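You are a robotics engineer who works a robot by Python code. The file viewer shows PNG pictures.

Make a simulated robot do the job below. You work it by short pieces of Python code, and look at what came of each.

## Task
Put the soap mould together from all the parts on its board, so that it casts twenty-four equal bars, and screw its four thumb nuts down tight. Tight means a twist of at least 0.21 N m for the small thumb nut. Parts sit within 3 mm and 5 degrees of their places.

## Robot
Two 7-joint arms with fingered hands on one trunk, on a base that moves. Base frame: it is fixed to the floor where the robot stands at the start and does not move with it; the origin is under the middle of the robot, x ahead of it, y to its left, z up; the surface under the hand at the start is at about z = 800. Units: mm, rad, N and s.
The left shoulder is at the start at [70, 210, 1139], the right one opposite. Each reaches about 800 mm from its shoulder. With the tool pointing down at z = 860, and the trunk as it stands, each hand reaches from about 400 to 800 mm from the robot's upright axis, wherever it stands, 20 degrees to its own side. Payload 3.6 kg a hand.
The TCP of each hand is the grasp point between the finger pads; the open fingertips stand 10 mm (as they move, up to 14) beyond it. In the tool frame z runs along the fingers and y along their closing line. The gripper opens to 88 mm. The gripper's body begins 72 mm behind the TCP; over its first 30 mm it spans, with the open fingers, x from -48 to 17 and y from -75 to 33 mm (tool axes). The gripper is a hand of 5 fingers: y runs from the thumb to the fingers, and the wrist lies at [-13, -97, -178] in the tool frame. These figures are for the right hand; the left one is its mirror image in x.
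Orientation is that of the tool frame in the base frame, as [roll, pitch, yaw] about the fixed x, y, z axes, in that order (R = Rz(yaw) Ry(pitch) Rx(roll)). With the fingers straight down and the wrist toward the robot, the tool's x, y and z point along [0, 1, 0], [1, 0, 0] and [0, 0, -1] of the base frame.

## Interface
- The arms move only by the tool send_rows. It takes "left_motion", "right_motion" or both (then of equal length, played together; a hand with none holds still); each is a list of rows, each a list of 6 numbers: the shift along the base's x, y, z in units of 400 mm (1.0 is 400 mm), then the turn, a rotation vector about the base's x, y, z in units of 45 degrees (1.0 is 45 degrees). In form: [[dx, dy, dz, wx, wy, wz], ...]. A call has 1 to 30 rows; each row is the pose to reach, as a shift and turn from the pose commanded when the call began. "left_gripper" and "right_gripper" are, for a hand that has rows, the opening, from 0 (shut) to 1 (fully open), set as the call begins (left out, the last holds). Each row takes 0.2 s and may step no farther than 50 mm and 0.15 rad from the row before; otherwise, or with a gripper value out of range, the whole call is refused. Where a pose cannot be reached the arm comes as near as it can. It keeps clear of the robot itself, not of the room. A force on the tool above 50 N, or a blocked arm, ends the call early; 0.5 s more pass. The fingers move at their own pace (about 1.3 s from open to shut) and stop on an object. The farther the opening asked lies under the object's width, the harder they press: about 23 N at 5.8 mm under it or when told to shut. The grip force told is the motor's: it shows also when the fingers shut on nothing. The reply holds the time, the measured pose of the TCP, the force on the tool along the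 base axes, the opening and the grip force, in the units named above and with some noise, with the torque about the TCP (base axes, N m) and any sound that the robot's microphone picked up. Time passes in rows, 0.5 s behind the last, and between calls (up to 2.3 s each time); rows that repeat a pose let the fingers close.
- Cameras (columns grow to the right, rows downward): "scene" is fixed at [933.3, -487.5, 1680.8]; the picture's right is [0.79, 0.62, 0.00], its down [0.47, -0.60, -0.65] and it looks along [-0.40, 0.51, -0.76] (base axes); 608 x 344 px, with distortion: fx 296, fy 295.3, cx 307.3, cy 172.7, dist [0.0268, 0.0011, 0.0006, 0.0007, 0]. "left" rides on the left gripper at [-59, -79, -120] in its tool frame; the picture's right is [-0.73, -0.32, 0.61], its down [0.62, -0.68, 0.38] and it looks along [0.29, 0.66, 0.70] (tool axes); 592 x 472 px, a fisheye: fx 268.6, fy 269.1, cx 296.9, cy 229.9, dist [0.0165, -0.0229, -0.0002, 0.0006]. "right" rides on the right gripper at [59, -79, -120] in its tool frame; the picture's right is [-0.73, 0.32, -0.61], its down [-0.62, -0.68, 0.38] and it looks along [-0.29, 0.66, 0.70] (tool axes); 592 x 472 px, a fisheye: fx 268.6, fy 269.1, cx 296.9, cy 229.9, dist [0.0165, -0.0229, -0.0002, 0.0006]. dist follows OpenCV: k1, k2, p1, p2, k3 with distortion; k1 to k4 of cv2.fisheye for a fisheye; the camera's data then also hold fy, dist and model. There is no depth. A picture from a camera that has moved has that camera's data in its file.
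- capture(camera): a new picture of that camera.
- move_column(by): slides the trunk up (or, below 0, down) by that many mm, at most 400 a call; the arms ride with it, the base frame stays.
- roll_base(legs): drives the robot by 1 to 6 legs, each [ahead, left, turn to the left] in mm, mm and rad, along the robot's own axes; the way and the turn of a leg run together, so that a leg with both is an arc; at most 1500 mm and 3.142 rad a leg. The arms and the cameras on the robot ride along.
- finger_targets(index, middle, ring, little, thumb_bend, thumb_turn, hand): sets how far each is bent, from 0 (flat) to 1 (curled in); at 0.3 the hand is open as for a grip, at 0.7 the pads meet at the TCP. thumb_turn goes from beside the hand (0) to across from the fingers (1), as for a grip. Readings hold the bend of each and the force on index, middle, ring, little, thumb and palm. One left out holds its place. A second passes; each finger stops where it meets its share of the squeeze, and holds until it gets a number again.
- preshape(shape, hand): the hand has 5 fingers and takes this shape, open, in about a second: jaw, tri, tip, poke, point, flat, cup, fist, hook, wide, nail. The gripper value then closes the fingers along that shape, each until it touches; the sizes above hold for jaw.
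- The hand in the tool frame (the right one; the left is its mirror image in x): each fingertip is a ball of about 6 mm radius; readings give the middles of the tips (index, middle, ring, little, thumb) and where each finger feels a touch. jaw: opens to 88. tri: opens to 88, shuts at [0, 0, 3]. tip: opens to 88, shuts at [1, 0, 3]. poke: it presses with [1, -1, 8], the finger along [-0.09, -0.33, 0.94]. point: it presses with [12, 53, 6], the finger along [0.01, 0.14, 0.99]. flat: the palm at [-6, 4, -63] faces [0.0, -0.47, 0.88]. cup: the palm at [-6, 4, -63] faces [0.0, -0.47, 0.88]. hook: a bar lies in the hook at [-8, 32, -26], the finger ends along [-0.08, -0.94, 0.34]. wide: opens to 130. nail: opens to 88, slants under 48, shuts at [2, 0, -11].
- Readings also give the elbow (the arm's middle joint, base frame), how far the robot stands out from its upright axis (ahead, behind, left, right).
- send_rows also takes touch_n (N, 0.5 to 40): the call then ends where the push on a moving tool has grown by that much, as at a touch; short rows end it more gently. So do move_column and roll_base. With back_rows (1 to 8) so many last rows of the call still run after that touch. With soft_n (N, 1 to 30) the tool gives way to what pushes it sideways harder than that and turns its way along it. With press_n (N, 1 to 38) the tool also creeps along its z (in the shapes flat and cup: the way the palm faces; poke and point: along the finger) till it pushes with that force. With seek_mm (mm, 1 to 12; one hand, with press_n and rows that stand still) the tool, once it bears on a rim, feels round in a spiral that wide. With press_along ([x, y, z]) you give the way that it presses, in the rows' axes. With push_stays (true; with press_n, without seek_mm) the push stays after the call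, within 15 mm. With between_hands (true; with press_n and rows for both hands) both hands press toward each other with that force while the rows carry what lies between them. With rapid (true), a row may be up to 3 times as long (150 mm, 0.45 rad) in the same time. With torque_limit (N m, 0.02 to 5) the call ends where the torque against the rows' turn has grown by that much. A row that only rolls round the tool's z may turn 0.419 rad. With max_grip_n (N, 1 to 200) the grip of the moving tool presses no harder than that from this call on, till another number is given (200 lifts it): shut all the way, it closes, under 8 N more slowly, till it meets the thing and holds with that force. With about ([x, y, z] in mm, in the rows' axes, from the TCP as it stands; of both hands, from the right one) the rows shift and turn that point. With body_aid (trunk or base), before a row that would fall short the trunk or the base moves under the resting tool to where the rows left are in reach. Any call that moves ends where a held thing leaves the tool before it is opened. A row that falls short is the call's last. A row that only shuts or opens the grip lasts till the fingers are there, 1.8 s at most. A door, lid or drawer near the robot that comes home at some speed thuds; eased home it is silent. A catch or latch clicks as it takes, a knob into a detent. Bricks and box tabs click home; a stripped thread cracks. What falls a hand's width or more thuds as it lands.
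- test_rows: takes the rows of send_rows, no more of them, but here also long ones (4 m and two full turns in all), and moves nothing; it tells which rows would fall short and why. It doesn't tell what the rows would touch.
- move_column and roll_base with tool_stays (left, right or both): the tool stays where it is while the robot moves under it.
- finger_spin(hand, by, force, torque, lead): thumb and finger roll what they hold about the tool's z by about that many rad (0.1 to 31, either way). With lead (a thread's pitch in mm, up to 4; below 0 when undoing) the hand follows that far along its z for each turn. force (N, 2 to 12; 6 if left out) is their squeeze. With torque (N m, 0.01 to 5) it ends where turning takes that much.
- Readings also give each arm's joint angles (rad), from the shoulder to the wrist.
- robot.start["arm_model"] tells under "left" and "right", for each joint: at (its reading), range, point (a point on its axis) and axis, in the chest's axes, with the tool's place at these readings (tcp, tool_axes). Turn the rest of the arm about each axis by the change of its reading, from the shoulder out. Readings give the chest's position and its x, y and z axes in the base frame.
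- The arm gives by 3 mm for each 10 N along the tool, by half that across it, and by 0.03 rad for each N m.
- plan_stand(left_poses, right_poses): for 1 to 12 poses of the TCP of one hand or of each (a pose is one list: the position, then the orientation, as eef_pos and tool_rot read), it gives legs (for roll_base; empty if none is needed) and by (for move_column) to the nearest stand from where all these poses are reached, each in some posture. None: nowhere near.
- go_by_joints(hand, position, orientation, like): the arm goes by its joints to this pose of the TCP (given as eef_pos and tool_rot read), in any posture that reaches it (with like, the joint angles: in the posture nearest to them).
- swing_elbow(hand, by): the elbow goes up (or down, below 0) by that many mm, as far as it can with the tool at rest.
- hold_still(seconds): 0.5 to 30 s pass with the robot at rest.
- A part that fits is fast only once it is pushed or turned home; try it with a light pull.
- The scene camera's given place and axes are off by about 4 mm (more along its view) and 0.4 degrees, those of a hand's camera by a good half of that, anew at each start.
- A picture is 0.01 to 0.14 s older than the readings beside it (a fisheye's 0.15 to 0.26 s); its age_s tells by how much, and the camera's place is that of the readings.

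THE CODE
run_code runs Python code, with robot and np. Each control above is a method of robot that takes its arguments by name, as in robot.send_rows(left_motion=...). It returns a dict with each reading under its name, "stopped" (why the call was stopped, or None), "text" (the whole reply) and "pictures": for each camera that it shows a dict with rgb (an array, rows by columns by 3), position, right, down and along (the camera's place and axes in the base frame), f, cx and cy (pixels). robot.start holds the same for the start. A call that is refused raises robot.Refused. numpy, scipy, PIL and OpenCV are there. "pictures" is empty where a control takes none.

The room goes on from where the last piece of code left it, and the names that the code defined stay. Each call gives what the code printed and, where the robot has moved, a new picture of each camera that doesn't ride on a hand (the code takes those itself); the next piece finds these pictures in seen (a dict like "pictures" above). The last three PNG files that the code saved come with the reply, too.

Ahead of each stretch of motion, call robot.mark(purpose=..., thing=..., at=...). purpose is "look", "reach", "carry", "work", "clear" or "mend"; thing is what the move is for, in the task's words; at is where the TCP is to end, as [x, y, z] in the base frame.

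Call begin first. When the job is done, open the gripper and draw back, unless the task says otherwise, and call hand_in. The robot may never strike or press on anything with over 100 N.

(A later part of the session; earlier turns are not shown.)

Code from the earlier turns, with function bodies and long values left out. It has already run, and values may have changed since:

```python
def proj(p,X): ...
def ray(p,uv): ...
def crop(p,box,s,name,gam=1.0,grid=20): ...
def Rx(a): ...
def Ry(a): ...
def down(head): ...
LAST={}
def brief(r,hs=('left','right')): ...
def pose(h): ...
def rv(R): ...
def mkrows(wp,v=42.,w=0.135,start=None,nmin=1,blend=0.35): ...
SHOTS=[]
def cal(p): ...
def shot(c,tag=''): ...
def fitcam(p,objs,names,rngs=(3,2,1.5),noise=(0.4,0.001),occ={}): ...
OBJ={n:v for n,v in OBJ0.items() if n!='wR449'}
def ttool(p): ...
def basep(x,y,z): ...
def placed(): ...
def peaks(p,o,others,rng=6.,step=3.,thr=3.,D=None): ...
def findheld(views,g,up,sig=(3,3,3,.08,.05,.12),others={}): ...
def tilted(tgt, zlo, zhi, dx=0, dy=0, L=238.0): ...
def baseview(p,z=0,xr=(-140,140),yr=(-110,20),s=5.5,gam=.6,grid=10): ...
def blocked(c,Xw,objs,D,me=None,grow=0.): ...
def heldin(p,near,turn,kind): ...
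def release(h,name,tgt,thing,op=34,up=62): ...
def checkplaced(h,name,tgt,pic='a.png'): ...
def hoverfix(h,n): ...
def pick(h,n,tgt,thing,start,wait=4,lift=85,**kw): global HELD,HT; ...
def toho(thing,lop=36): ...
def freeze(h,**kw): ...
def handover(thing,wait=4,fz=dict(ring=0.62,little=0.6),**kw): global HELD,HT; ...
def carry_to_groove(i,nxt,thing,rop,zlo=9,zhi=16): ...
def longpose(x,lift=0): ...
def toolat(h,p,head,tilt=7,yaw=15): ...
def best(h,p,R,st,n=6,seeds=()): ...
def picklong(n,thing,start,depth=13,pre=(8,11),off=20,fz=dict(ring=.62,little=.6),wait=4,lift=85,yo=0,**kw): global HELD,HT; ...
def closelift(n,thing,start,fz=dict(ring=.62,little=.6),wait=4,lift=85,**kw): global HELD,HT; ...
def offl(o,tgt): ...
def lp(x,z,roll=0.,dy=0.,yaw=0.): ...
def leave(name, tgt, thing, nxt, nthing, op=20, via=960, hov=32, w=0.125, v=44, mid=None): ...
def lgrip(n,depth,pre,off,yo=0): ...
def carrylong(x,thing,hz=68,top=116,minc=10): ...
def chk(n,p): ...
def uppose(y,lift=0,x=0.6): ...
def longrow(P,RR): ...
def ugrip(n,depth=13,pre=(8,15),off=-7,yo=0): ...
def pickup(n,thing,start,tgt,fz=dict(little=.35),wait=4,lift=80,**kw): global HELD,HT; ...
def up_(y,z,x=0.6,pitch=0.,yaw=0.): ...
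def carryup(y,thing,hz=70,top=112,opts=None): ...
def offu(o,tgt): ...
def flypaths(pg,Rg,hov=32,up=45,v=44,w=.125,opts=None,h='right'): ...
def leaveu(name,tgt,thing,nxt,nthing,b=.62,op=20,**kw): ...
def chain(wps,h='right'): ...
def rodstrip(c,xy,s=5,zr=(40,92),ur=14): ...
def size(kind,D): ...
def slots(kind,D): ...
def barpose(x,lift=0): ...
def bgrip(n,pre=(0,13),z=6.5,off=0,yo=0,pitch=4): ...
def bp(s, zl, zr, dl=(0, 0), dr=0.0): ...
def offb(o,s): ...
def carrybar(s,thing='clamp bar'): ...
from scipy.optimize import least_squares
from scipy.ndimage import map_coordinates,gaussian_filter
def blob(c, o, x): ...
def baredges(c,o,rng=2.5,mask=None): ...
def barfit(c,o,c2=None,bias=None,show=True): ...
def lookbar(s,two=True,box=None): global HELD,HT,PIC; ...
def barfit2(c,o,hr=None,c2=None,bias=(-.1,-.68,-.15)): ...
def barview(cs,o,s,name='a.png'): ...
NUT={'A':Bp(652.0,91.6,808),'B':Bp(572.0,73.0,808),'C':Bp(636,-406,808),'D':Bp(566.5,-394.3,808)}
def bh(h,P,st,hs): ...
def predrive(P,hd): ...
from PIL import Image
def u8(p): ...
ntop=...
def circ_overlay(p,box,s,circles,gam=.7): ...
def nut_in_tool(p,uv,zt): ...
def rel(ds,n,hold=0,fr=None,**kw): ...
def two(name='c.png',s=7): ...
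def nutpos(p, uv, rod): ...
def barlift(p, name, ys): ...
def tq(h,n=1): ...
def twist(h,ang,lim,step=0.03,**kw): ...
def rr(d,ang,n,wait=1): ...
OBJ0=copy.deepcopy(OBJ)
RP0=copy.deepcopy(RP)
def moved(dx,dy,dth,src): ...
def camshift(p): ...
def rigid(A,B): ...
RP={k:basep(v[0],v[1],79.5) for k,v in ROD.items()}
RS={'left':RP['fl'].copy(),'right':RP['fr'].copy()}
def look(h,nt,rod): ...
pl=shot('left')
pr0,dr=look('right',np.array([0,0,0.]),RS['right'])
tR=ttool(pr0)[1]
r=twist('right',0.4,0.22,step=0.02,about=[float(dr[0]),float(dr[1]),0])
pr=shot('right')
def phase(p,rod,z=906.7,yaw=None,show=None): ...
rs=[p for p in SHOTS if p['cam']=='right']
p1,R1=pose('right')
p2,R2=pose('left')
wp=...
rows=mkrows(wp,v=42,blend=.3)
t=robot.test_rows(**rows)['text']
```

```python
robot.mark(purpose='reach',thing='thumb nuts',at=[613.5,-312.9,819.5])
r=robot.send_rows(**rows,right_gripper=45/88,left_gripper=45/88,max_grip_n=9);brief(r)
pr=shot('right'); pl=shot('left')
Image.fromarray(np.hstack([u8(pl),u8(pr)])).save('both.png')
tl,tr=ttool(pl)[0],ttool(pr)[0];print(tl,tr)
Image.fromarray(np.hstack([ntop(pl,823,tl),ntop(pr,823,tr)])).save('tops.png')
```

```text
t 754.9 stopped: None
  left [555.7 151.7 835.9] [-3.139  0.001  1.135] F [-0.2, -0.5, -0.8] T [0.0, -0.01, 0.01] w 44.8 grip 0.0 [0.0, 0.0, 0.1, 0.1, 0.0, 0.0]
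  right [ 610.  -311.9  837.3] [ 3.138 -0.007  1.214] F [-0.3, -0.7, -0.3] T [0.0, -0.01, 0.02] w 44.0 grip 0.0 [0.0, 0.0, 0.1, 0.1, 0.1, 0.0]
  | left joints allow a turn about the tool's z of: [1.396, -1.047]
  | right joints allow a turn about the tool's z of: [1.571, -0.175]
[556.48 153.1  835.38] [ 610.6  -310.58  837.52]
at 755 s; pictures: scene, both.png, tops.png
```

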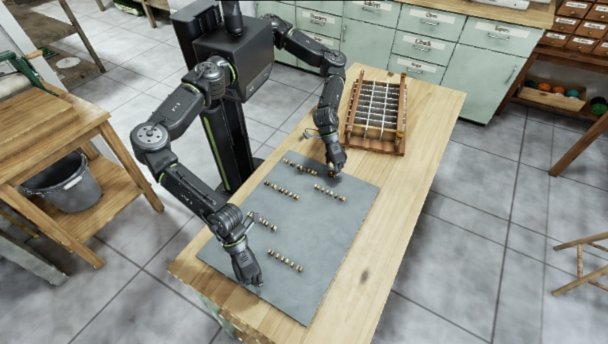

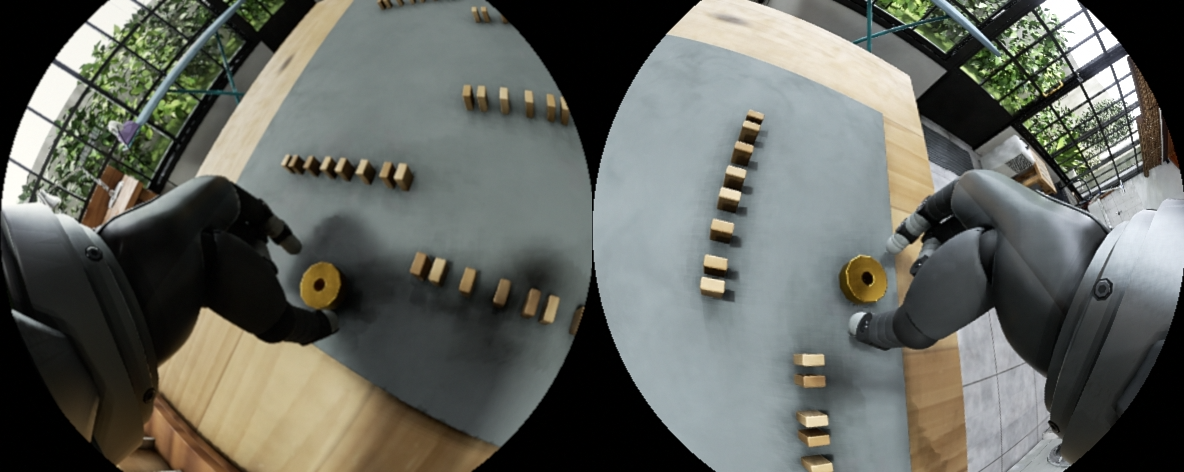

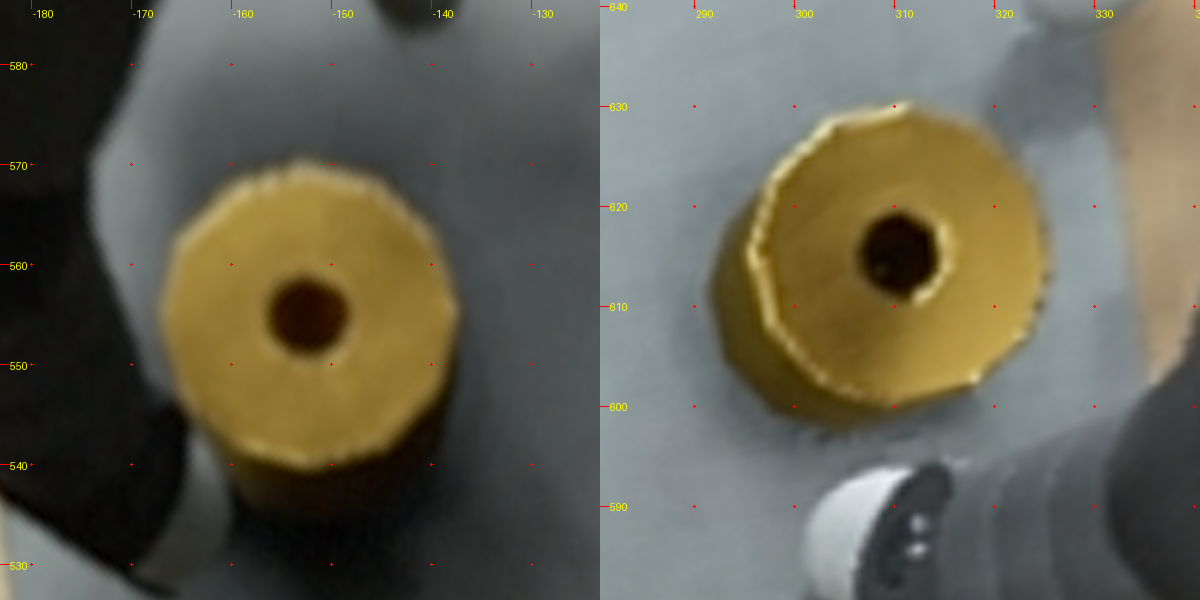

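```python
r=rel({'left':np.array([-1.7,-0.8,-15.8]),'right':np.array([4.3,0.1,-17.5])},4)
pr=shot('right'); pl=shot('left')
tl,tr=ttool(pl)[0],ttool(pr)[0];print(tl,tr)
Image.fromarray(np.hstack([ntop(pl,823.5,tl),ntop(pr,823.5,tr)])).save('tops.png')
```

```text
t 756.0 stopped: None
  left [554.2 151.  821.4] [-3.139  0.001  1.135] F [-0.4, -0.7, -0.4] T [0.0, 0.01, 0.0] w 44.8 grip 0.1 [0.1, 0.0, 0.1, 0.0, 0.0, 0.0]
  right [ 616.5 -312.   819.8] [ 3.14  -0.007  1.214] F [0.7, -0.3, -0.7] T [-0.01, 0.01, 0.0] w 44.0 grip 0.1 [0.0, 0.1, 0.1, 0.0, 0.1, 0.0]
  | left joints allow a turn about the tool's z of: [1.396, -1.047]
  | right joints allow a turn about the tool's z of: [1.745, -0.175]
[553.7  151.31 820.35] [ 615.6  -310.85  818.47]
at 756 s; pictures: scene, tops.png
```

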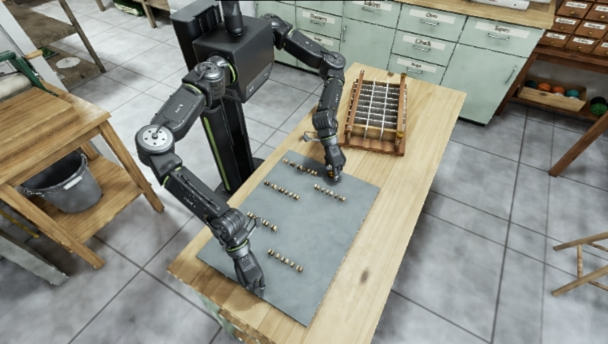

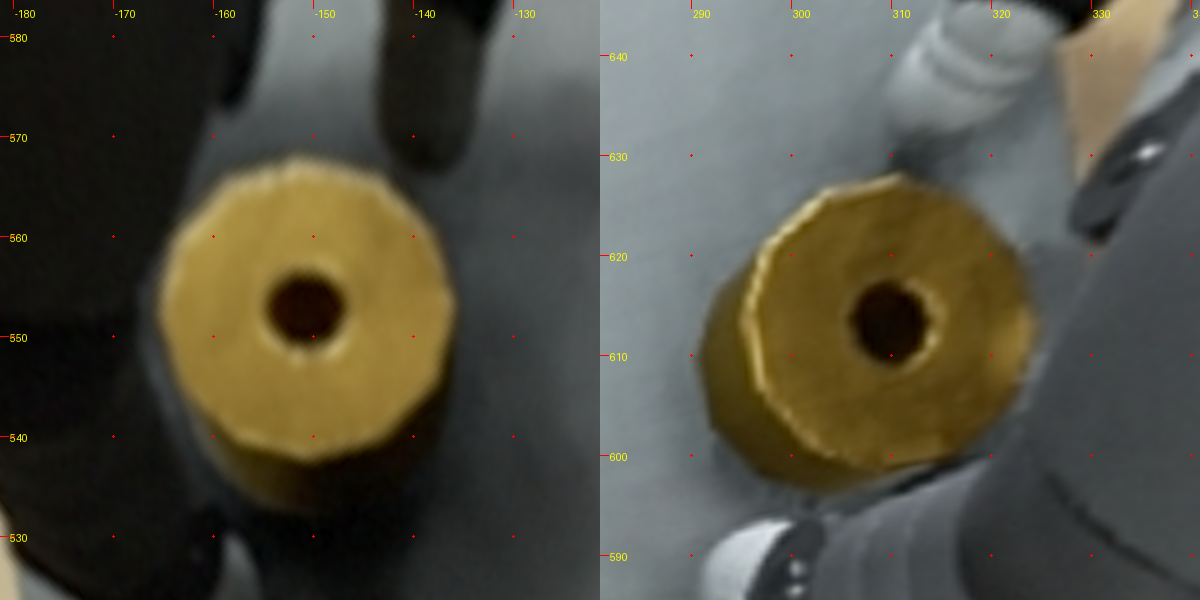

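```python
r=rel({'left':np.array([-0.4,-0.6,-0.3]),'right':np.array([-1.2,0.4,0.5])},1,left_gripper=0,right_gripper=0,max_grip_n=10,hold=5)
print(r.get('left_touch'),r.get('right_touch'))
pr=shot('right'); pl=shot('left');two()
p1,R1=pose('right');p2,R2=pose('left')
for hr,hl in ((35,28),(30,25),(30,20),(25,15)):
    wp={'right':[(p1+[0,0,60],R1),(np.array([595,-180,945.]),down(-10)),(np.array([515,280,962.]),down(hr-4)),(np.r_[RP['nr'][:2],955],down(hr)),(np.r_[RP['nr'][:2],938],down(hr))],
        'left':[(p2+[0,0,60],R2),(np.array([540,215,960.]),down(-18)),(np.array([360,675,965.]),down(hl-4)),(np.r_[RP['nl'][:2],955],down(hl)),(np.r_[RP['nl'][:2],938],down(hl))]}
    rows=mkrows(wp,v=42,blend=.3)
    for k in rows: rows[k]=[[0,0,5/400,0,0,0]]+rows[k]+[rows[k][-1]]*2
    t=robot.test_rows(**rows)['text'];print(hr,hl,len(rows['right_motion']),t.split('left fingertips')[0][:400])
    if 'every row is in reach' in t: break
print(np.hstack([np.array(rows['right_motion'])[:,:3]*400+p1,np.array(rows['left_motion'])[:,:3]*400+p2]))
for h,k in (('right','nr'),('left','nl')):
    for hd in (-30,-15,0,15,30,45,60):
        print(h,hd,chain([(np.r_[RP[k][:2],960],down(hr if h=='right' else hl)),(np.r_[RP[k][:2],903],down(hr if h=='right' else hl)),(np.r_[RP[k][:2],903],down(hd))],h)[:100].replace('\n',' '))
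```

```text
t 757.8 stopped: None
  left [553.6 150.1 820.4] [-3.139  0.001  1.135] F [-0.4, 0.2, 0.3] T [-0.03, 0.04, 0.01] w 23.2 grip 4.6 [4.5, 0.1, 0.0, 0.1, 4.6, 0.0]
  right [ 614.6 -311.9  818.5] [ 3.14  -0.007  1.214] F [0.7, -0.7, -0.5] T [0.0, 0.01, 0.03] w 23.1 grip 9.9 [8.7, 0.0, 0.0, 0.1, 8.7, 0.0]
  | left joints allow a turn about the tool's z of: [1.396, -1.047]
  | right joints allow a turn about the tool's z of: [1.745, -0.175]
[[1.0, 13.8, 3.5], None, None, None, [-0.1, -15.3, 2.4]] [[-0.3, 14.3, 3.0], None, None, None, [1.2, -14.7, 3.7]]
35 28 22 every row is in reach

[[ 614.6  -311.9   823.5   553.6   150.1   825.4 ]
 [ 614.6  -311.9   832.79  553.6   150.1   834.31]
 [ 614.08 -308.43  875.09  553.23  151.86  875.88]
 [ 608.87 -273.31  897.96  548.51  174.4   910.21]
 [ 603.23 -235.35  917.09  542.86  200.85  941.96]
 [ 597.41 -196.8   934.86  531.7   236.    959.71]
 [ 590.73 -155.74  944.91  516.58  274.86  960.65]
 [ 583.45 -113.58  947.45  501.37  313.72  961.07]
 [ 576.11  -71.36  949.01  486.17  352.57  961.5 ]
 [ 568.76  -29.14  950.58  470.96  391.43  961.92]
 [ 561.42   13.07  952.14  455.76  430.29  962.34]
 [ 554.08   55.29  953.7   440.55  469.15  962.76]
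 [ 546.74   97.51  955.26  425.35  508.    963.18]
 [ 539.4   139.73  956.82  410.14  546.86  963.61]
 [ 532.05  181.95  958.38  394.94  585.72  964.03]
 [ 524.71  224.16  959.94  379.73  624.58  964.45]
 [ 517.37  266.38  961.47  364.47  663.41  964.81]
 [ 510.27  308.52  958.47  344.87  699.78  959.81]
 [ 505.62  336.57  948.99  330.84  722.75  948.7 ]
 [ 505.62  336.57  938.    330.84  722.75  938.  ]
 [ 505.62  336.57  938.    330.84  722.75  938.  ]
 [ 505.62  336.57  938.    330.84  722.75  938.  ]]
right -30 right hand would fall short: row 1, 2, 3 (row 1: the arm would meet the other arm; short by 195.0 mm
right -15 right hand would fall short: row 1, 2, 3 (row 1: the arm would meet the other arm; short by 195.0 mm
right 0 right hand would fall short: row 1, 2, 3 (row 1: the arm would meet the other arm; short by 195.0 mm
right 15 right hand would fall short: row 1, 2, 3 (row 1: the arm would meet the other arm; short by 195.0 mm
right 30 right hand would fall short: row 1, 2, 3 (row 1: the arm would meet the other arm; short by 195.0 mm
right 45 right hand would fall short: row 1, 2, 3 (row 1: the arm would meet the other arm; short by 195.0 mm
right 60 right hand would fall short: row 1, 2, 3 (row 1: the arm would meet the other arm; short by 195.0 mm
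left -30 every row is in reach
left -15 every row is in reach
left 0 every row is in reach
left 15 every row is in reach
left 30 every row is in reach
left 45 every row is in reach
left 60 every row is in reach
at 758 s; pictures: scene, c.png
```

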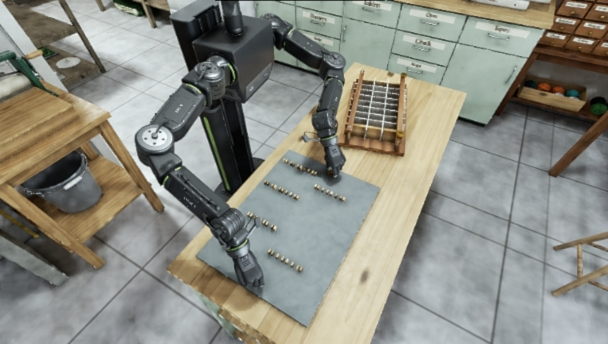

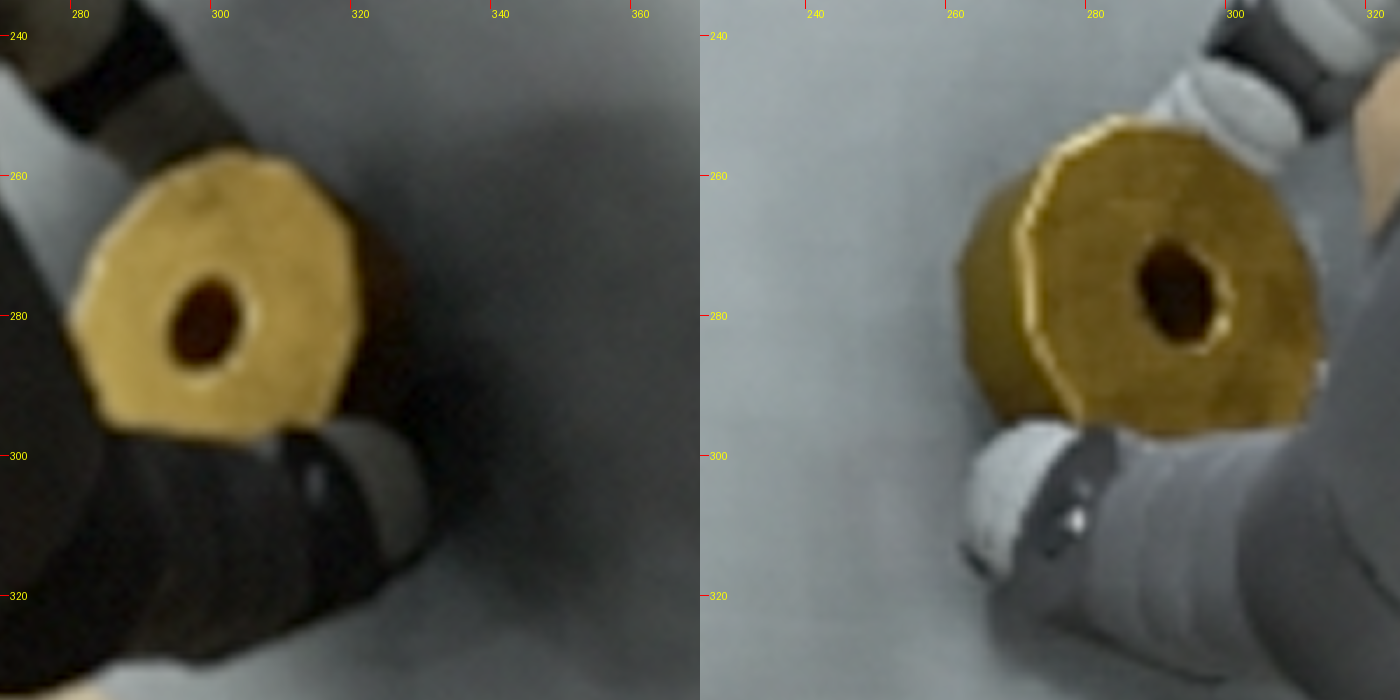

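```python
def both(wr,wl):
    p1,R1=pose('right');p2,R2=pose('left')
    f=lambda w,p,R:[[float(x) for x in np.r_[(P-p)/400,rv(RR@R.T)/(np.pi/4)]] for P,RR in w]
    return robot.test_rows(right_motion=f(wr,p1,R1),left_motion=f(wl,p2,R2))['text'].split('left fingertips')[0].replace('\n',' ')[:330]
for h0 in (60,55,50,45):
    print(h0,both([(p1+[0,0,100],R1),(np.r_[RP['nr'][:2],960],down(h0))]+[(np.r_[RP['nr'][:2],903],down(hd)) for hd in (h0,30,10,-10,-20,-30)],[(p2+[0,0,100],R2),(np.r_[RP['nl'][:2],960],down(h0))]+[(np.r_[RP['nl'][:2],903],down(hd)) for hd in (h0,30,10,-10,-20,-30)]))
for hr,hl in ((55,55),(50,50),(45,50),(45,45)):
    wp={'right':[(p1+[0,0,60],R1),(np.array([595,-180,945.]),down(-8)),(np.array([515,280,962.]),down(hr-6)),(np.r_[RP['nr'][:2],955],down(hr)),(np.r_[RP['nr'][:2],938],down(hr))],
        'left':[(p2+[0,0,60],R2),(np.array([540,215,960.]),down(-16)),(np.array([360,675,965.]),down(hl-6)),(np.r_[RP['nl'][:2],955],down(hl)),(np.r_[RP['nl'][:2],938],down(hl))]}
    rows=mkrows(wp,v=42,blend=.3)
    for k in rows: rows[k]=[[0,0,5/400,0,0,0]]+rows[k]+[rows[k][-1]]*2
    t=robot.test_rows(**rows)['text'];print(hr,hl,len(rows['right_motion']),t.split('left fingertips')[0][:400])
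    if 'every row is in reach' in t: break
```

```text
60 left hand would fall short: row 2, 3 (row 2: joint 3, 6 at its end (1 is at the shoulder); short by 55.0 mm and 0.14 rad; another posture of the arm reaches the last pose; with body_aid the robot looks for a place from which the rows are in reach) 
55 left hand would fall short: row 2, 3 (row 2: joint 3, 6 at its end (1 is at the shoulder); short by 38.0 mm and 0.087 rad; another posture of the arm reaches the last pose; with body_aid the robot looks for a place from which the rows are in reach) 
50 every row is in reach 
45 every row is in reach 
55 55 22 left hand would fall short: row 19, 20, 21, 22 (row 19: joint 3, 6 at its end (1 is at the shoulder); short by 30.0 mm and 0.052 rad; another posture of the arm reaches the last pose; with body_aid the robot looks for a place from which the rows are in reach)

50 50 22 every row is in reach
at 758 s; pictures: scene
```

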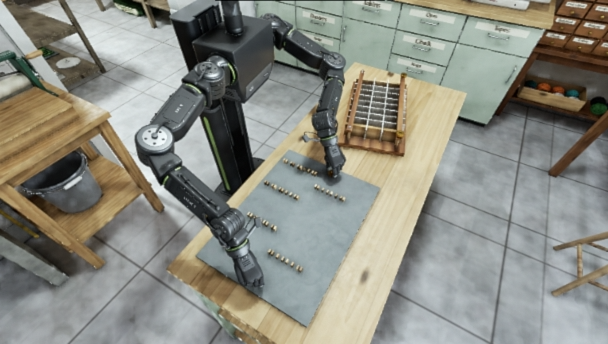

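```python
hr,hl=52,42
wp={'right':[(p1+[0,0,60],R1),(np.array([595,-180,945.]),down(-8)),(np.array([515,280,962.]),down(hr-6)),(np.r_[RP['nr'][:2],955],down(hr)),(np.r_[RP['nr'][:2],938],down(hr))],
    'left':[(p2+[0,0,60],R2),(np.array([540,215,960.]),down(-16)),(np.array([360,675,965.]),down(hl-6)),(np.r_[RP['nl'][:2],955],down(hl)),(np.r_[RP['nl'][:2],938],down(hl))]}
rows=mkrows(wp,v=42,blend=.3)
for k in rows: rows[k]=[[0,0,5/400,0,0,0]]+rows[k]+[rows[k][-1]]*2
t=robot.test_rows(**rows)['text'];assert 'every row is in reach' in t,t[:300]
robot.mark(purpose='carry',thing='thumb nuts',at=[505.6,336.6,908])
r=robot.send_rows(**rows,max_grip_n=10);brief(r);print(r.get('left_touch'),r.get('right_touch'))
RS={'left':RP['nl'].copy(),'right':RP['nr'].copy()}
pl,dl=look('left',np.array([0,0,11.]),RS['left']);pr,dr=look('right',np.array([0,0,11.]),RS['right'])
Image.fromarray(np.hstack([u8(pl),u8(pr)])).save('both.png')
ims=[circ_overlay(p,box,8,[(RS[h],np.eye(3),2.8,(0,255,255)),(RS[h]-[0,0,12.4],np.eye(3),4,(0,0,255))]) for h,p,box in (('left',pl,(275,245,360,315)),('right',pr,(235,245,320,315)))]
Image.fromarray(np.hstack(ims)).save('c.png')
```

```text
t 763.3 stopped: None
  left [332.4 723.2 939.6] [-3.141 -0.002  2.306] F [0.1, 0.6, -0.5] T [0.03, -0.01, 0.0] w 23.3 grip 10.3 [7.9, 0.0, 0.0, 0.0, 8.1, 0.1]
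  right [505.6 336.3 937.7] [-3.14   0.003  2.48 ] F [0.0, 0.6, -0.7] T [-0.02, 0.0, 0.01] w 23.1 grip 9.9 [8.8, 0.0, 0.0, 0.0, 8.8, 0.1]
  | left joints allow a turn about the tool's z of: [1.92, -0.175]
  | right joints allow a turn about the tool's z of: [1.92, -1.745]
[[-0.3, 14.2, 3.2], None, None, None, [1.5, -13.5, 2.2]] [[-0.2, 13.5, 2.9], None, None, None, [1.9, -14.1, 1.9]]
cam [ 1.97  0.35  0.17  0.19 -0.06  0.06] sd [0.18 0.17 0.14 0.04 0.04 0.03] n 1151 mad 0.23
left tool [331.27 723.26 937.43] read [332.4 723.2 939.6] nut bottom [331.25 723.29 926.43] to rod [ -0.41  -0.54 -23.41] tilt [-0.12  0.13]
cam [-2.35 -0.72 -0.54 -0.12  0.19  0.16] sd [0.15 0.14 0.16 0.03 0.03 0.02] n 1764 mad 0.17
right tool [503.59 336.14 936.93] read [505.6 336.3 937.7] nut bottom [503.64 336.09 925.93] to rod [  1.98   0.48 -22.92] tilt [ 0.26 -0.28]
at 763 s; pictures: scene, both.png, c.png
```

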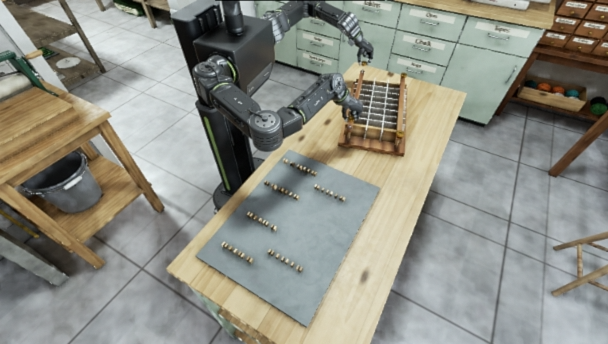

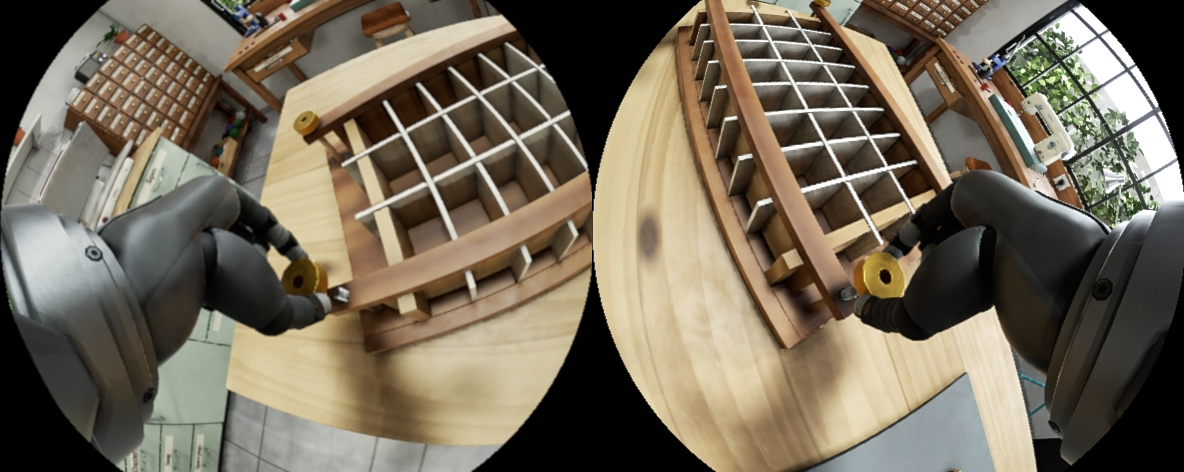

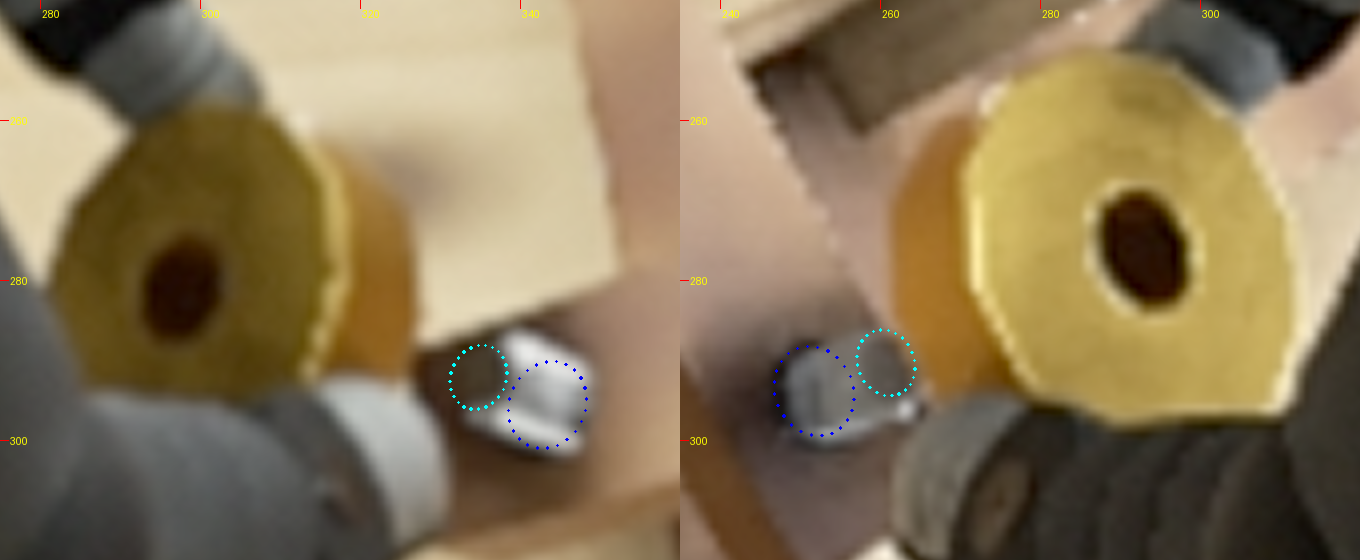

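```python
def nutfit(p,uv,zt=-4.3):
    q=cal(p);tp,tR=ttool(p);n0=nut_in_tool(p,uv,zt);return n0
ims=[]
for h,p,uv,box in (('left',pl,(297.7,281.0),(270,245,345,315)),('right',pr,(293.0,276.0),(250,245,325,315))):
    row=[]
    for tilt in (-8,0,8):
        n0=nutfit(p,uv);tp,tR=ttool(p);N=tp+tR@n0;R=tR@Ry(tilt)
        row.append(circ_overlay(p,box,6.5,[(N,R,14.7,(255,0,0)),(N,R,4.3,(255,0,0)),(N+R[:,2]*9.5,R,14.7,(0,255,0))]))
    print(h,n0);ims.append(np.hstack(row))
Image.fromarray(np.vstack(ims)).save('c.png')
```

```text
left [ 2.48 -0.9  -4.3 ]
right [ 0.35  0.47 -4.3 ]
at 763 s; pictures: c.png
```

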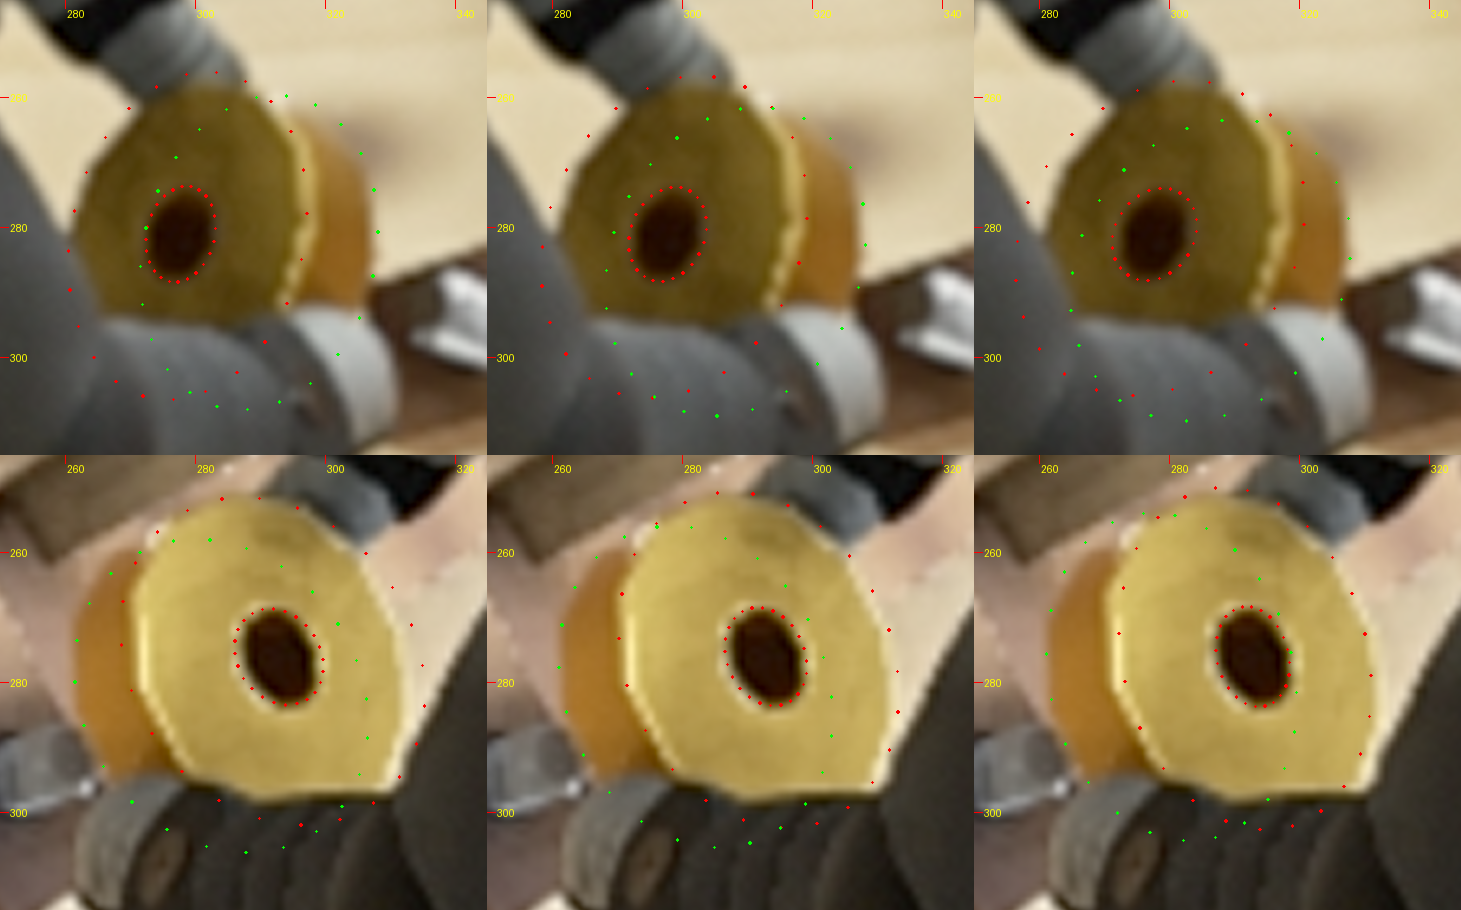

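```python
NT={'left':np.array([0.9,-0.7,11.5]),'right':np.array([0.5,0.3,11.5])}
ds={}
for h,p in (('left',pl),('right',pr)):
    tp,tR=ttool(p);ds[h]=RS[h]+[0,0,3.5]-(tp+tR@NT[h]);print(h,ds[h])
r=rel(ds,3,hold=2)
pl,dl=look('left',NT['left'],RS['left']);pr,dr=look('right',NT['right'],RS['right']);two()
```

```text
left [  0.71  -0.74 -19.41]
right [  2.18  -0.06 -18.92]
t 764.7 stopped: None
  left [332.1 720.8 921.4] [-3.141 -0.002  2.306] F [0.4, -0.1, -0.3] T [-0.04, 0.0, -0.06] w 23.3 grip 10.1 [7.7, 0.0, 0.1, 0.1, 8.0, 0.0]
  right [508.2 336.3 918.6] [-3.139  0.003  2.48 ] F [-0.1, -0.9, -1.6] T [0.01, 0.01, -0.01] w 23.6 grip 9.9 [8.8, 0.0, 0.0, 0.0, 8.7, 0.1]
  | left joints allow a turn about the tool's z of: [2.094, -0.175]
  | right joints allow a turn about the tool's z of: [1.92, -1.745]
cam [ 2.19  0.29 -1.48  0.13 -0.1   0.03] sd [0.17 0.15 0.13 0.04 0.04 0.03] n 1090 mad 0.23
left tool [332.21 720.63 918.94] read [332.1 720.8 921.4] nut bottom [331.06 720.86 907.44] to rod [-0.22  1.9  -4.41] tilt [-0.13  0.11]
cam [-1.98  0.72 -0.94 -0.25  0.3   0.11] sd [0.14 0.13 0.15 0.03 0.03 0.02] n 1643 mad 0.18
right tool [506.52 335.39 918.11] read [508.2 336.3 918.6] nut bottom [506.36 335.88 906.61] to rod [-0.74  0.69 -3.6 ] tilt [ 0.21 -0.27]
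at 765 s; pictures: scene, c.png
```

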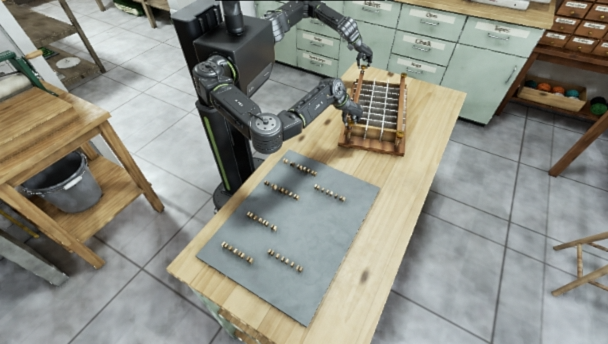

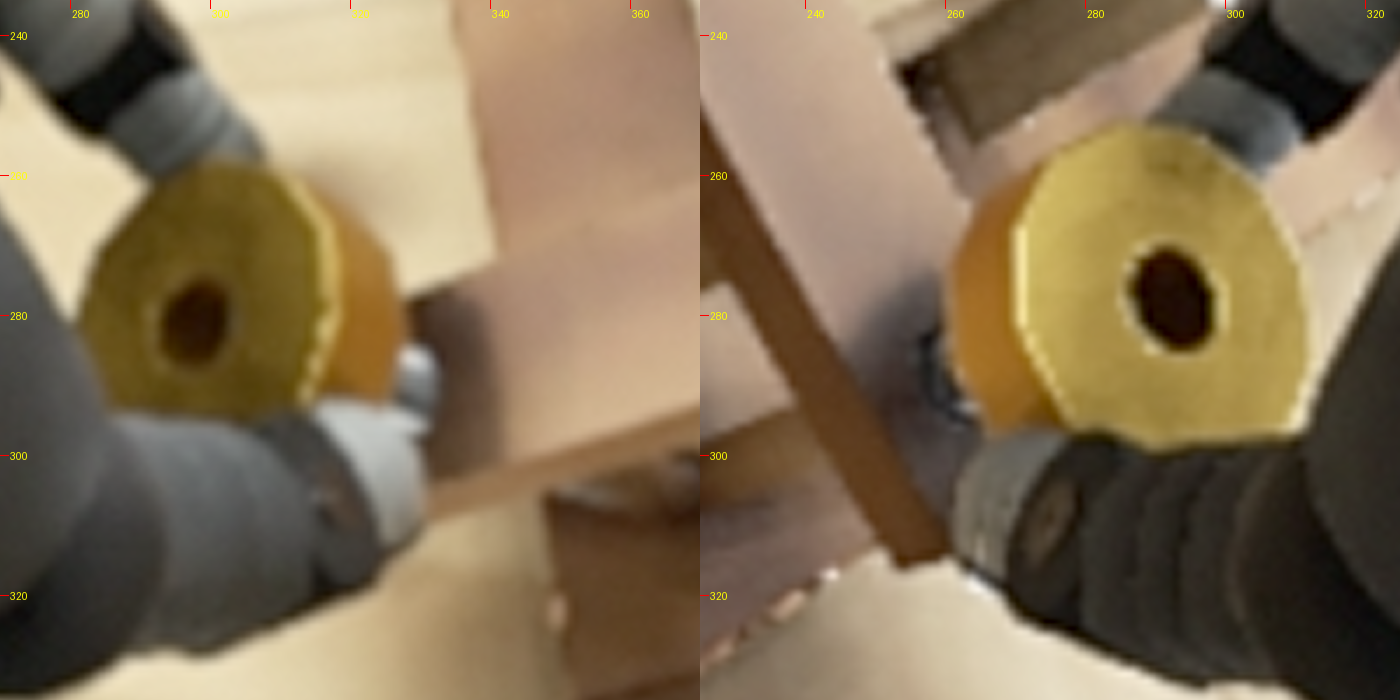

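```python
n=13
r=rel({'left':np.r_[dl[:2],-13],'right':np.r_[dr[:2],-12.3]},n,fr=[min(1,(i+1)/2) for i in range(n)],touch_n=3)
print(r.get('left_touch'),r.get('right_touch'))
pl,dl=look('left',NT['left'],RS['left']);pr,dr=look('right',NT['right'],RS['right']);two()
```

```text
t 766.5 stopped: stopped in row 6 (left hand): the force on the tool changed by as much as was asked; the commanded pose now lies on the row's line, as far along as the tool got
  left [331.2 723.5 917. ] [-3.141 -0.002  2.306] F [0.1, -1.0, 1.2] T [0.01, 0.02, 0.0] w 21.0 grip 9.7 [7.3, 0.1, 0.1, 0.0, 7.8, 0.1]
  right [507.6 337.2 916.9] [-3.139  0.003  2.48 ] F [0.9, 0.2, -1.0] T [0.01, 0.0, 0.04] w 22.6 grip 10.0 [8.4, 0.0, 0.1, 0.0, 8.4, 0.0]
  | left joints allow a turn about the tool's z of: [1.92, -0.175]
  | right joints allow a turn about the tool's z of: [1.92, -1.745]
  | stopped in row 6 (left hand): the force on the tool changed by as much as was asked; the commanded pose now lies on the row's line, as far along as the tool got
[[0.3, 11.7, 2.6], None, None, None, [0.2, -12.8, 1.3]] [[0.8, 13.3, 3.0], None, None, None, [1.1, -14.2, 2.8]]
cam [ 2.32  0.53 -0.32  0.16 -0.05  0.19] sd [0.17 0.14 0.13 0.04 0.04 0.03] n 1052 mad 0.22
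left tool [331.6  723.2  914.56] read [331.2 723.5 917. ] nut bottom [330.45 723.42 903.06] to rod [ 0.39 -0.67 -0.04] tilt [-0.11  0.11]
cam [-2.51  1.1  -1.94 -0.06  0.24  0.16] sd [0.13 0.13 0.15 0.03 0.03 0.02] n 1627 mad 0.19
right tool [505.1  336.88 914.44] read [507.6 337.2 916.9] nut bottom [504.93 337.37 902.94] to rod [ 0.69 -0.81  0.07] tilt [ 0.2  -0.25]
at 766 s; pictures: scene, c.png
```

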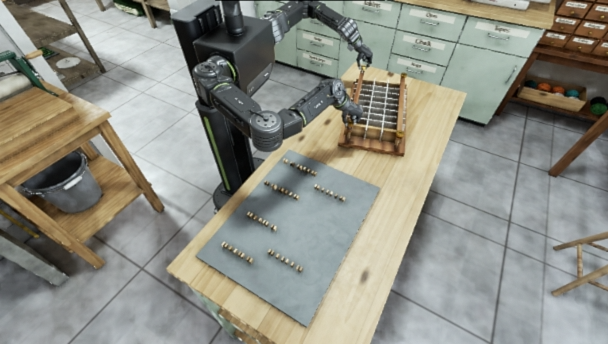

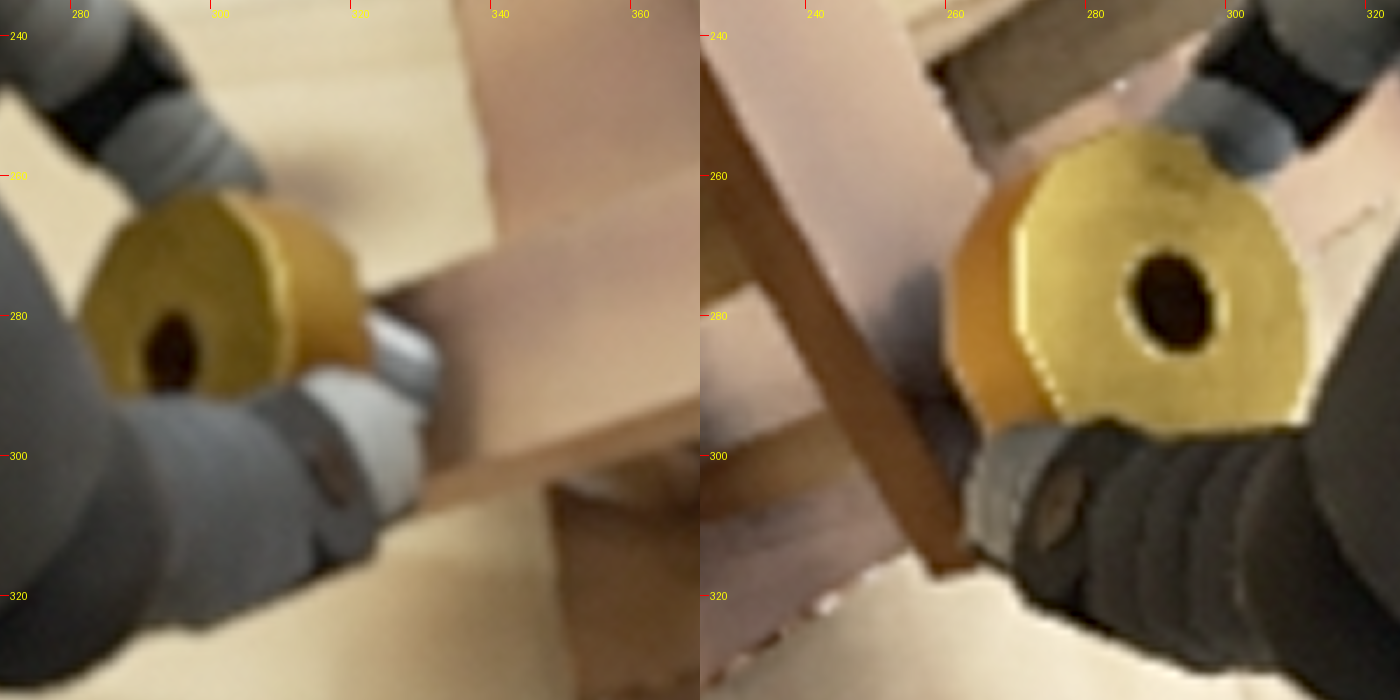

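```python
crop(pl,(265,245,345,315),13,'c.png',.6,10)
tp,tR=ttool(pl);print('rod in tool',tR.T@(RS['left']-tp),LAST['left_fingertips'])
```

```text
rod in tool [ 0.14 -0.86 11.53] [[0.3, 13.1, 2.2], [6.7, -2.0, -48.8], [21.3, -4.0, -55.4], [30.4, -4.6, -58.6], [-1.1, -16.2, 1.6]]
at 766 s; pictures: c.png
```

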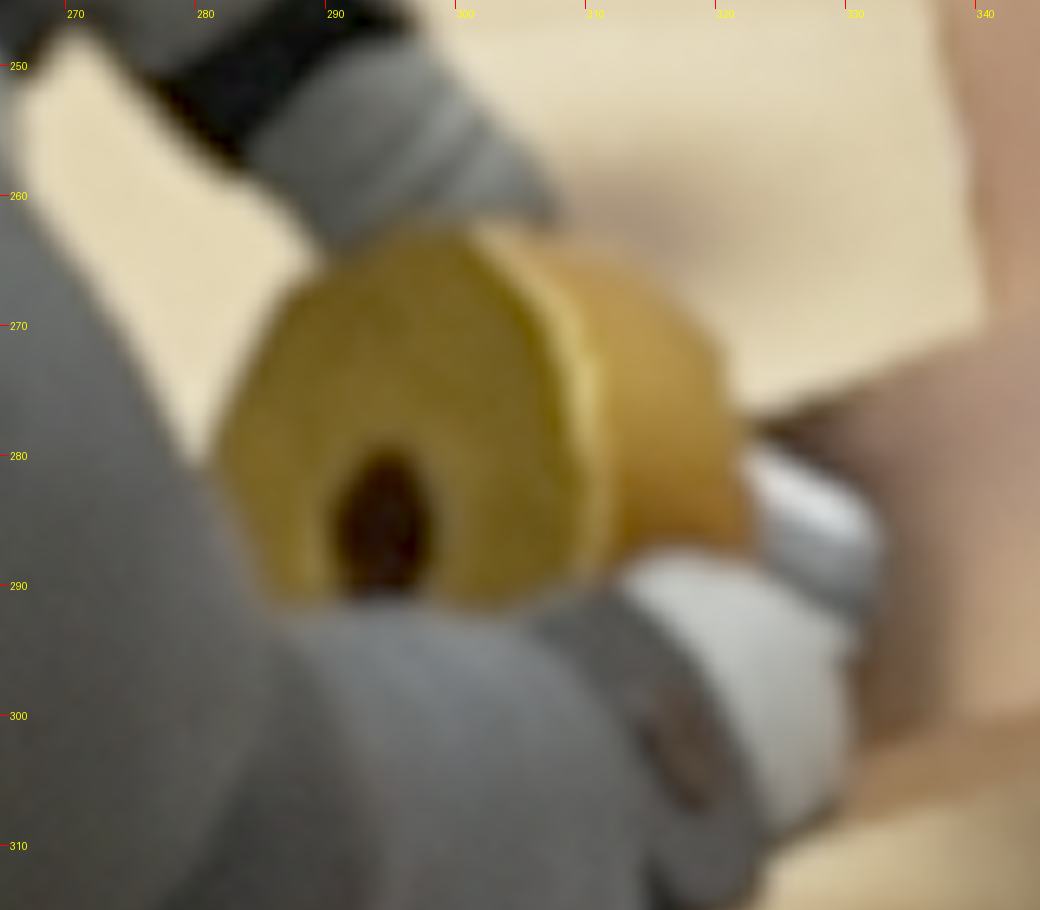

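```python
def nutpose(p,topp,hole,botp,x0=(3,0,-4,0,-15),H=9.3):
    q=cal(p);tp,tR=ttool(p);a=np.linspace(0,2*np.pi,721)
    def ring(x,dz,rad):
        R=tR@Ry(x[4])@Rx(x[3]);C=tp+tR@x[:3]+R[:,2]*dz
        return proj(q,C+rad*(np.outer(np.cos(a),R[:,0])+np.outer(np.sin(a),R[:,1])))
    def dist(P,U):
        out=[]
        for u in U:
            i=np.linalg.norm(P[:-1]-u,axis=1).argmin();t=P[i+1]-P[i];t/=np.linalg.norm(t);d=u-P[i];out.append(t[0]*d[1]-t[1]*d[0])
        return out
    def res(x):
        R=Ry(x[4])@Rx(x[3]);mid=x[:3]+R[:,2]*5
        return np.r_[dist(ring(x,0,14.4),np.array(topp,float)),dist(ring(x,H,14.4),np.array(botp,float)),ring(x,0.5,0)[0]-hole,(mid[1]+0.7)/1.5,x[3]/10]
    s=least_squares(res,x0,diff_step=1e-3,x_scale=[1,1,1,5,5]);x=s.x;R=Ry(x[4])@Rx(x[3])
    print('top centre',x[:3],'tilt x,y',x[3:],'rms',np.sqrt(np.mean(s.fun**2)),'bottom centre',x[:3]+R[:,2]*16)
    return x,R
x,Rn=nutpose(pl,[(280.8,281),(283.5,273.5),(286.5,267.8),(291,264.3),(296.5,262.2),(301.5,262.2),(307,266.5),(310.5,272.5),(311.8,279),(311.8,286),(283.5,289)],(294.6,286.3),[(311,263.5),(316,266.5),(320.8,271.5),(322.5,278),(323.5,286)],x0=(5,-1,-3,1,-25))
N=tp+tR@x[:3];R=tR@Rn
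Image.fromarray(circ_overlay(pl,(265,245,345,315),11,[(N,R,14.4,(255,0,0)),(N,R,4.3,(255,0,0)),(N+R[:,2]*9.3,R,14.4,(0,255,0)),(N+R[:,2]*16,R,4.3,(255,0,255)),(RS['left'],np.eye(3),2.8,(0,255,255))])).save('c.png')
```

```text
top centre [ 6.98 -0.28 -0.8 ] tilt x,y [ -1.01 -15.79] rms 0.7414014798695071 bottom centre [ 2.62 -0.   14.59]
at 766 s; pictures: c.png
```

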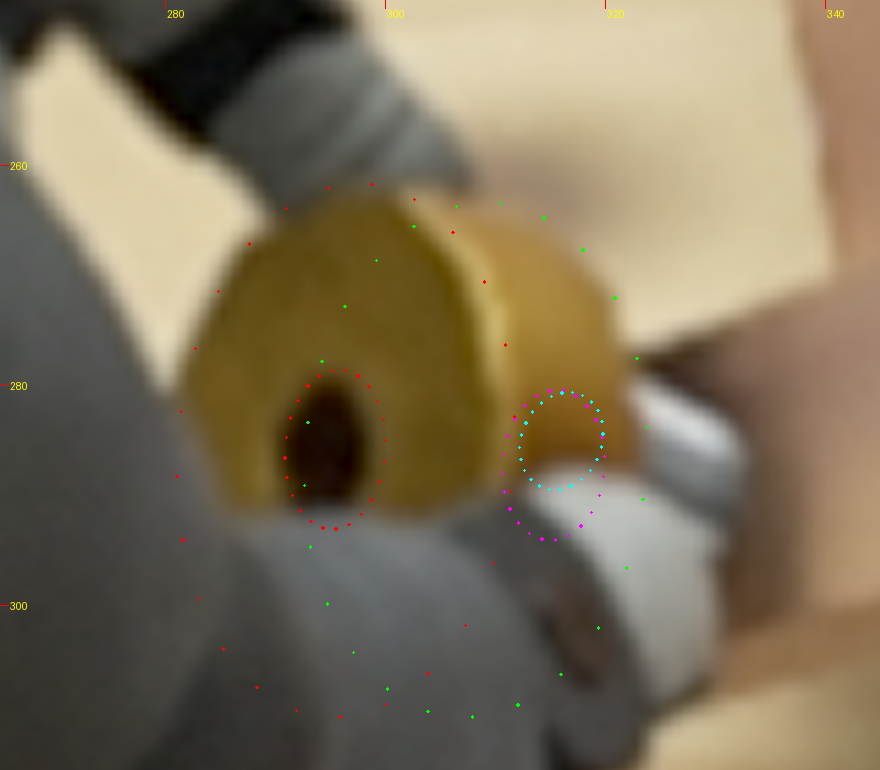

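```python
def nutpose2(p,topp,hole,botp,tilt,H=9.3,rad=14.4,x0=(5,-1,-3,0)):
    q=cal(p);tp,tR=ttool(p)
    def rad_err(x,U,dz):
        R=tR@Ry(tilt)@Rx(x[3]);C=tp+tR@x[:3]+R[:,2]*dz;out=[]
        for u in U:
            v=ray(q,u);P=q['position']+v*((C-q['position'])@R[:,2])/(v@R[:,2]);out.append(R.T@(P-C))
        return np.array(out)[:,:2]
    def res(x):
        return np.r_[np.linalg.norm(rad_err(x,topp,0.3),axis=1)-rad,np.linalg.norm(rad_err(x,botp,H),axis=1)-rad,rad_err(x,[hole],0.8)[0],x[3]/15]
    s=least_squares(res,x0);x=s.x;R=Ry(tilt)@Rx(x[3]);pin=R.T@(np.array([0,-0.7,2.2])-x[:3])
    print(tilt,'top',x[:3],'rx %.1f rms %.2f'%(x[3],np.sqrt(np.mean(s.fun**2))),'bottom',x[:3]+R[:,2]*16,'pinch in nut',pin);return x,R
TP=[(280.8,281),(283.5,273.5),(286.5,267.8),(291,264.3),(296.5,262.2),(301.5,262.2),(307,266.5),(310.5,272.5),(311.8,279),(311.8,286),(283.5,289)];BP=[(311,263.5),(316,266.5),(320.8,271.5),(322.5,278),(323.5,286)]
for t_ in (-12,-16,-20,-24,-28,-32): nutpose2(pl,TP,(294.6,286.3),BP,t_)
lsn=[p for p in SHOTS if p['cam']=='left']
Image.fromarray(np.hstack([np.array(crop(p,(270,245,340,315),7,None,.6,10)) for p in (lsn[-4],lsn[-2],lsn[-1])])).save('c.png')
```

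```text
-12 top [9.56 4.02 4.49] rx -1.9 rms 0.79 bottom [ 6.23  4.54 20.13] pinch in nut [-9.82 -4.71 -0.41]
-16 top [8.08 1.49 1.38] rx -3.2 rms 0.71 bottom [ 3.68  2.38 16.74] pinch in nut [-7.55 -2.35  2.89]
-20 top [ 6.68 -0.8  -1.39] rx -5.1 rms 0.79 bottom [ 1.23  0.62 13.58] pinch in nut [-5.05 -0.4   5.65]
-24 top [ 5.44 -2.68 -3.64] rx -7.8 rms 1.03 bottom [-1.01 -0.52 10.84] pinch in nut [-2.6   0.94  7.75]
-28 top [ 4.44 -3.98 -5.21] rx -11.3 rms 1.37 bottom [-2.92 -0.85  8.64] pinch in nut [-0.44  1.53  9.11]
-32 top [ 3.77 -4.54 -5.99] rx -15.8 rms 1.77 bottom [-4.39 -0.17  7.06] pinch in nut [1.15 1.25 9.65]
at 766 s; pictures: c.png
```

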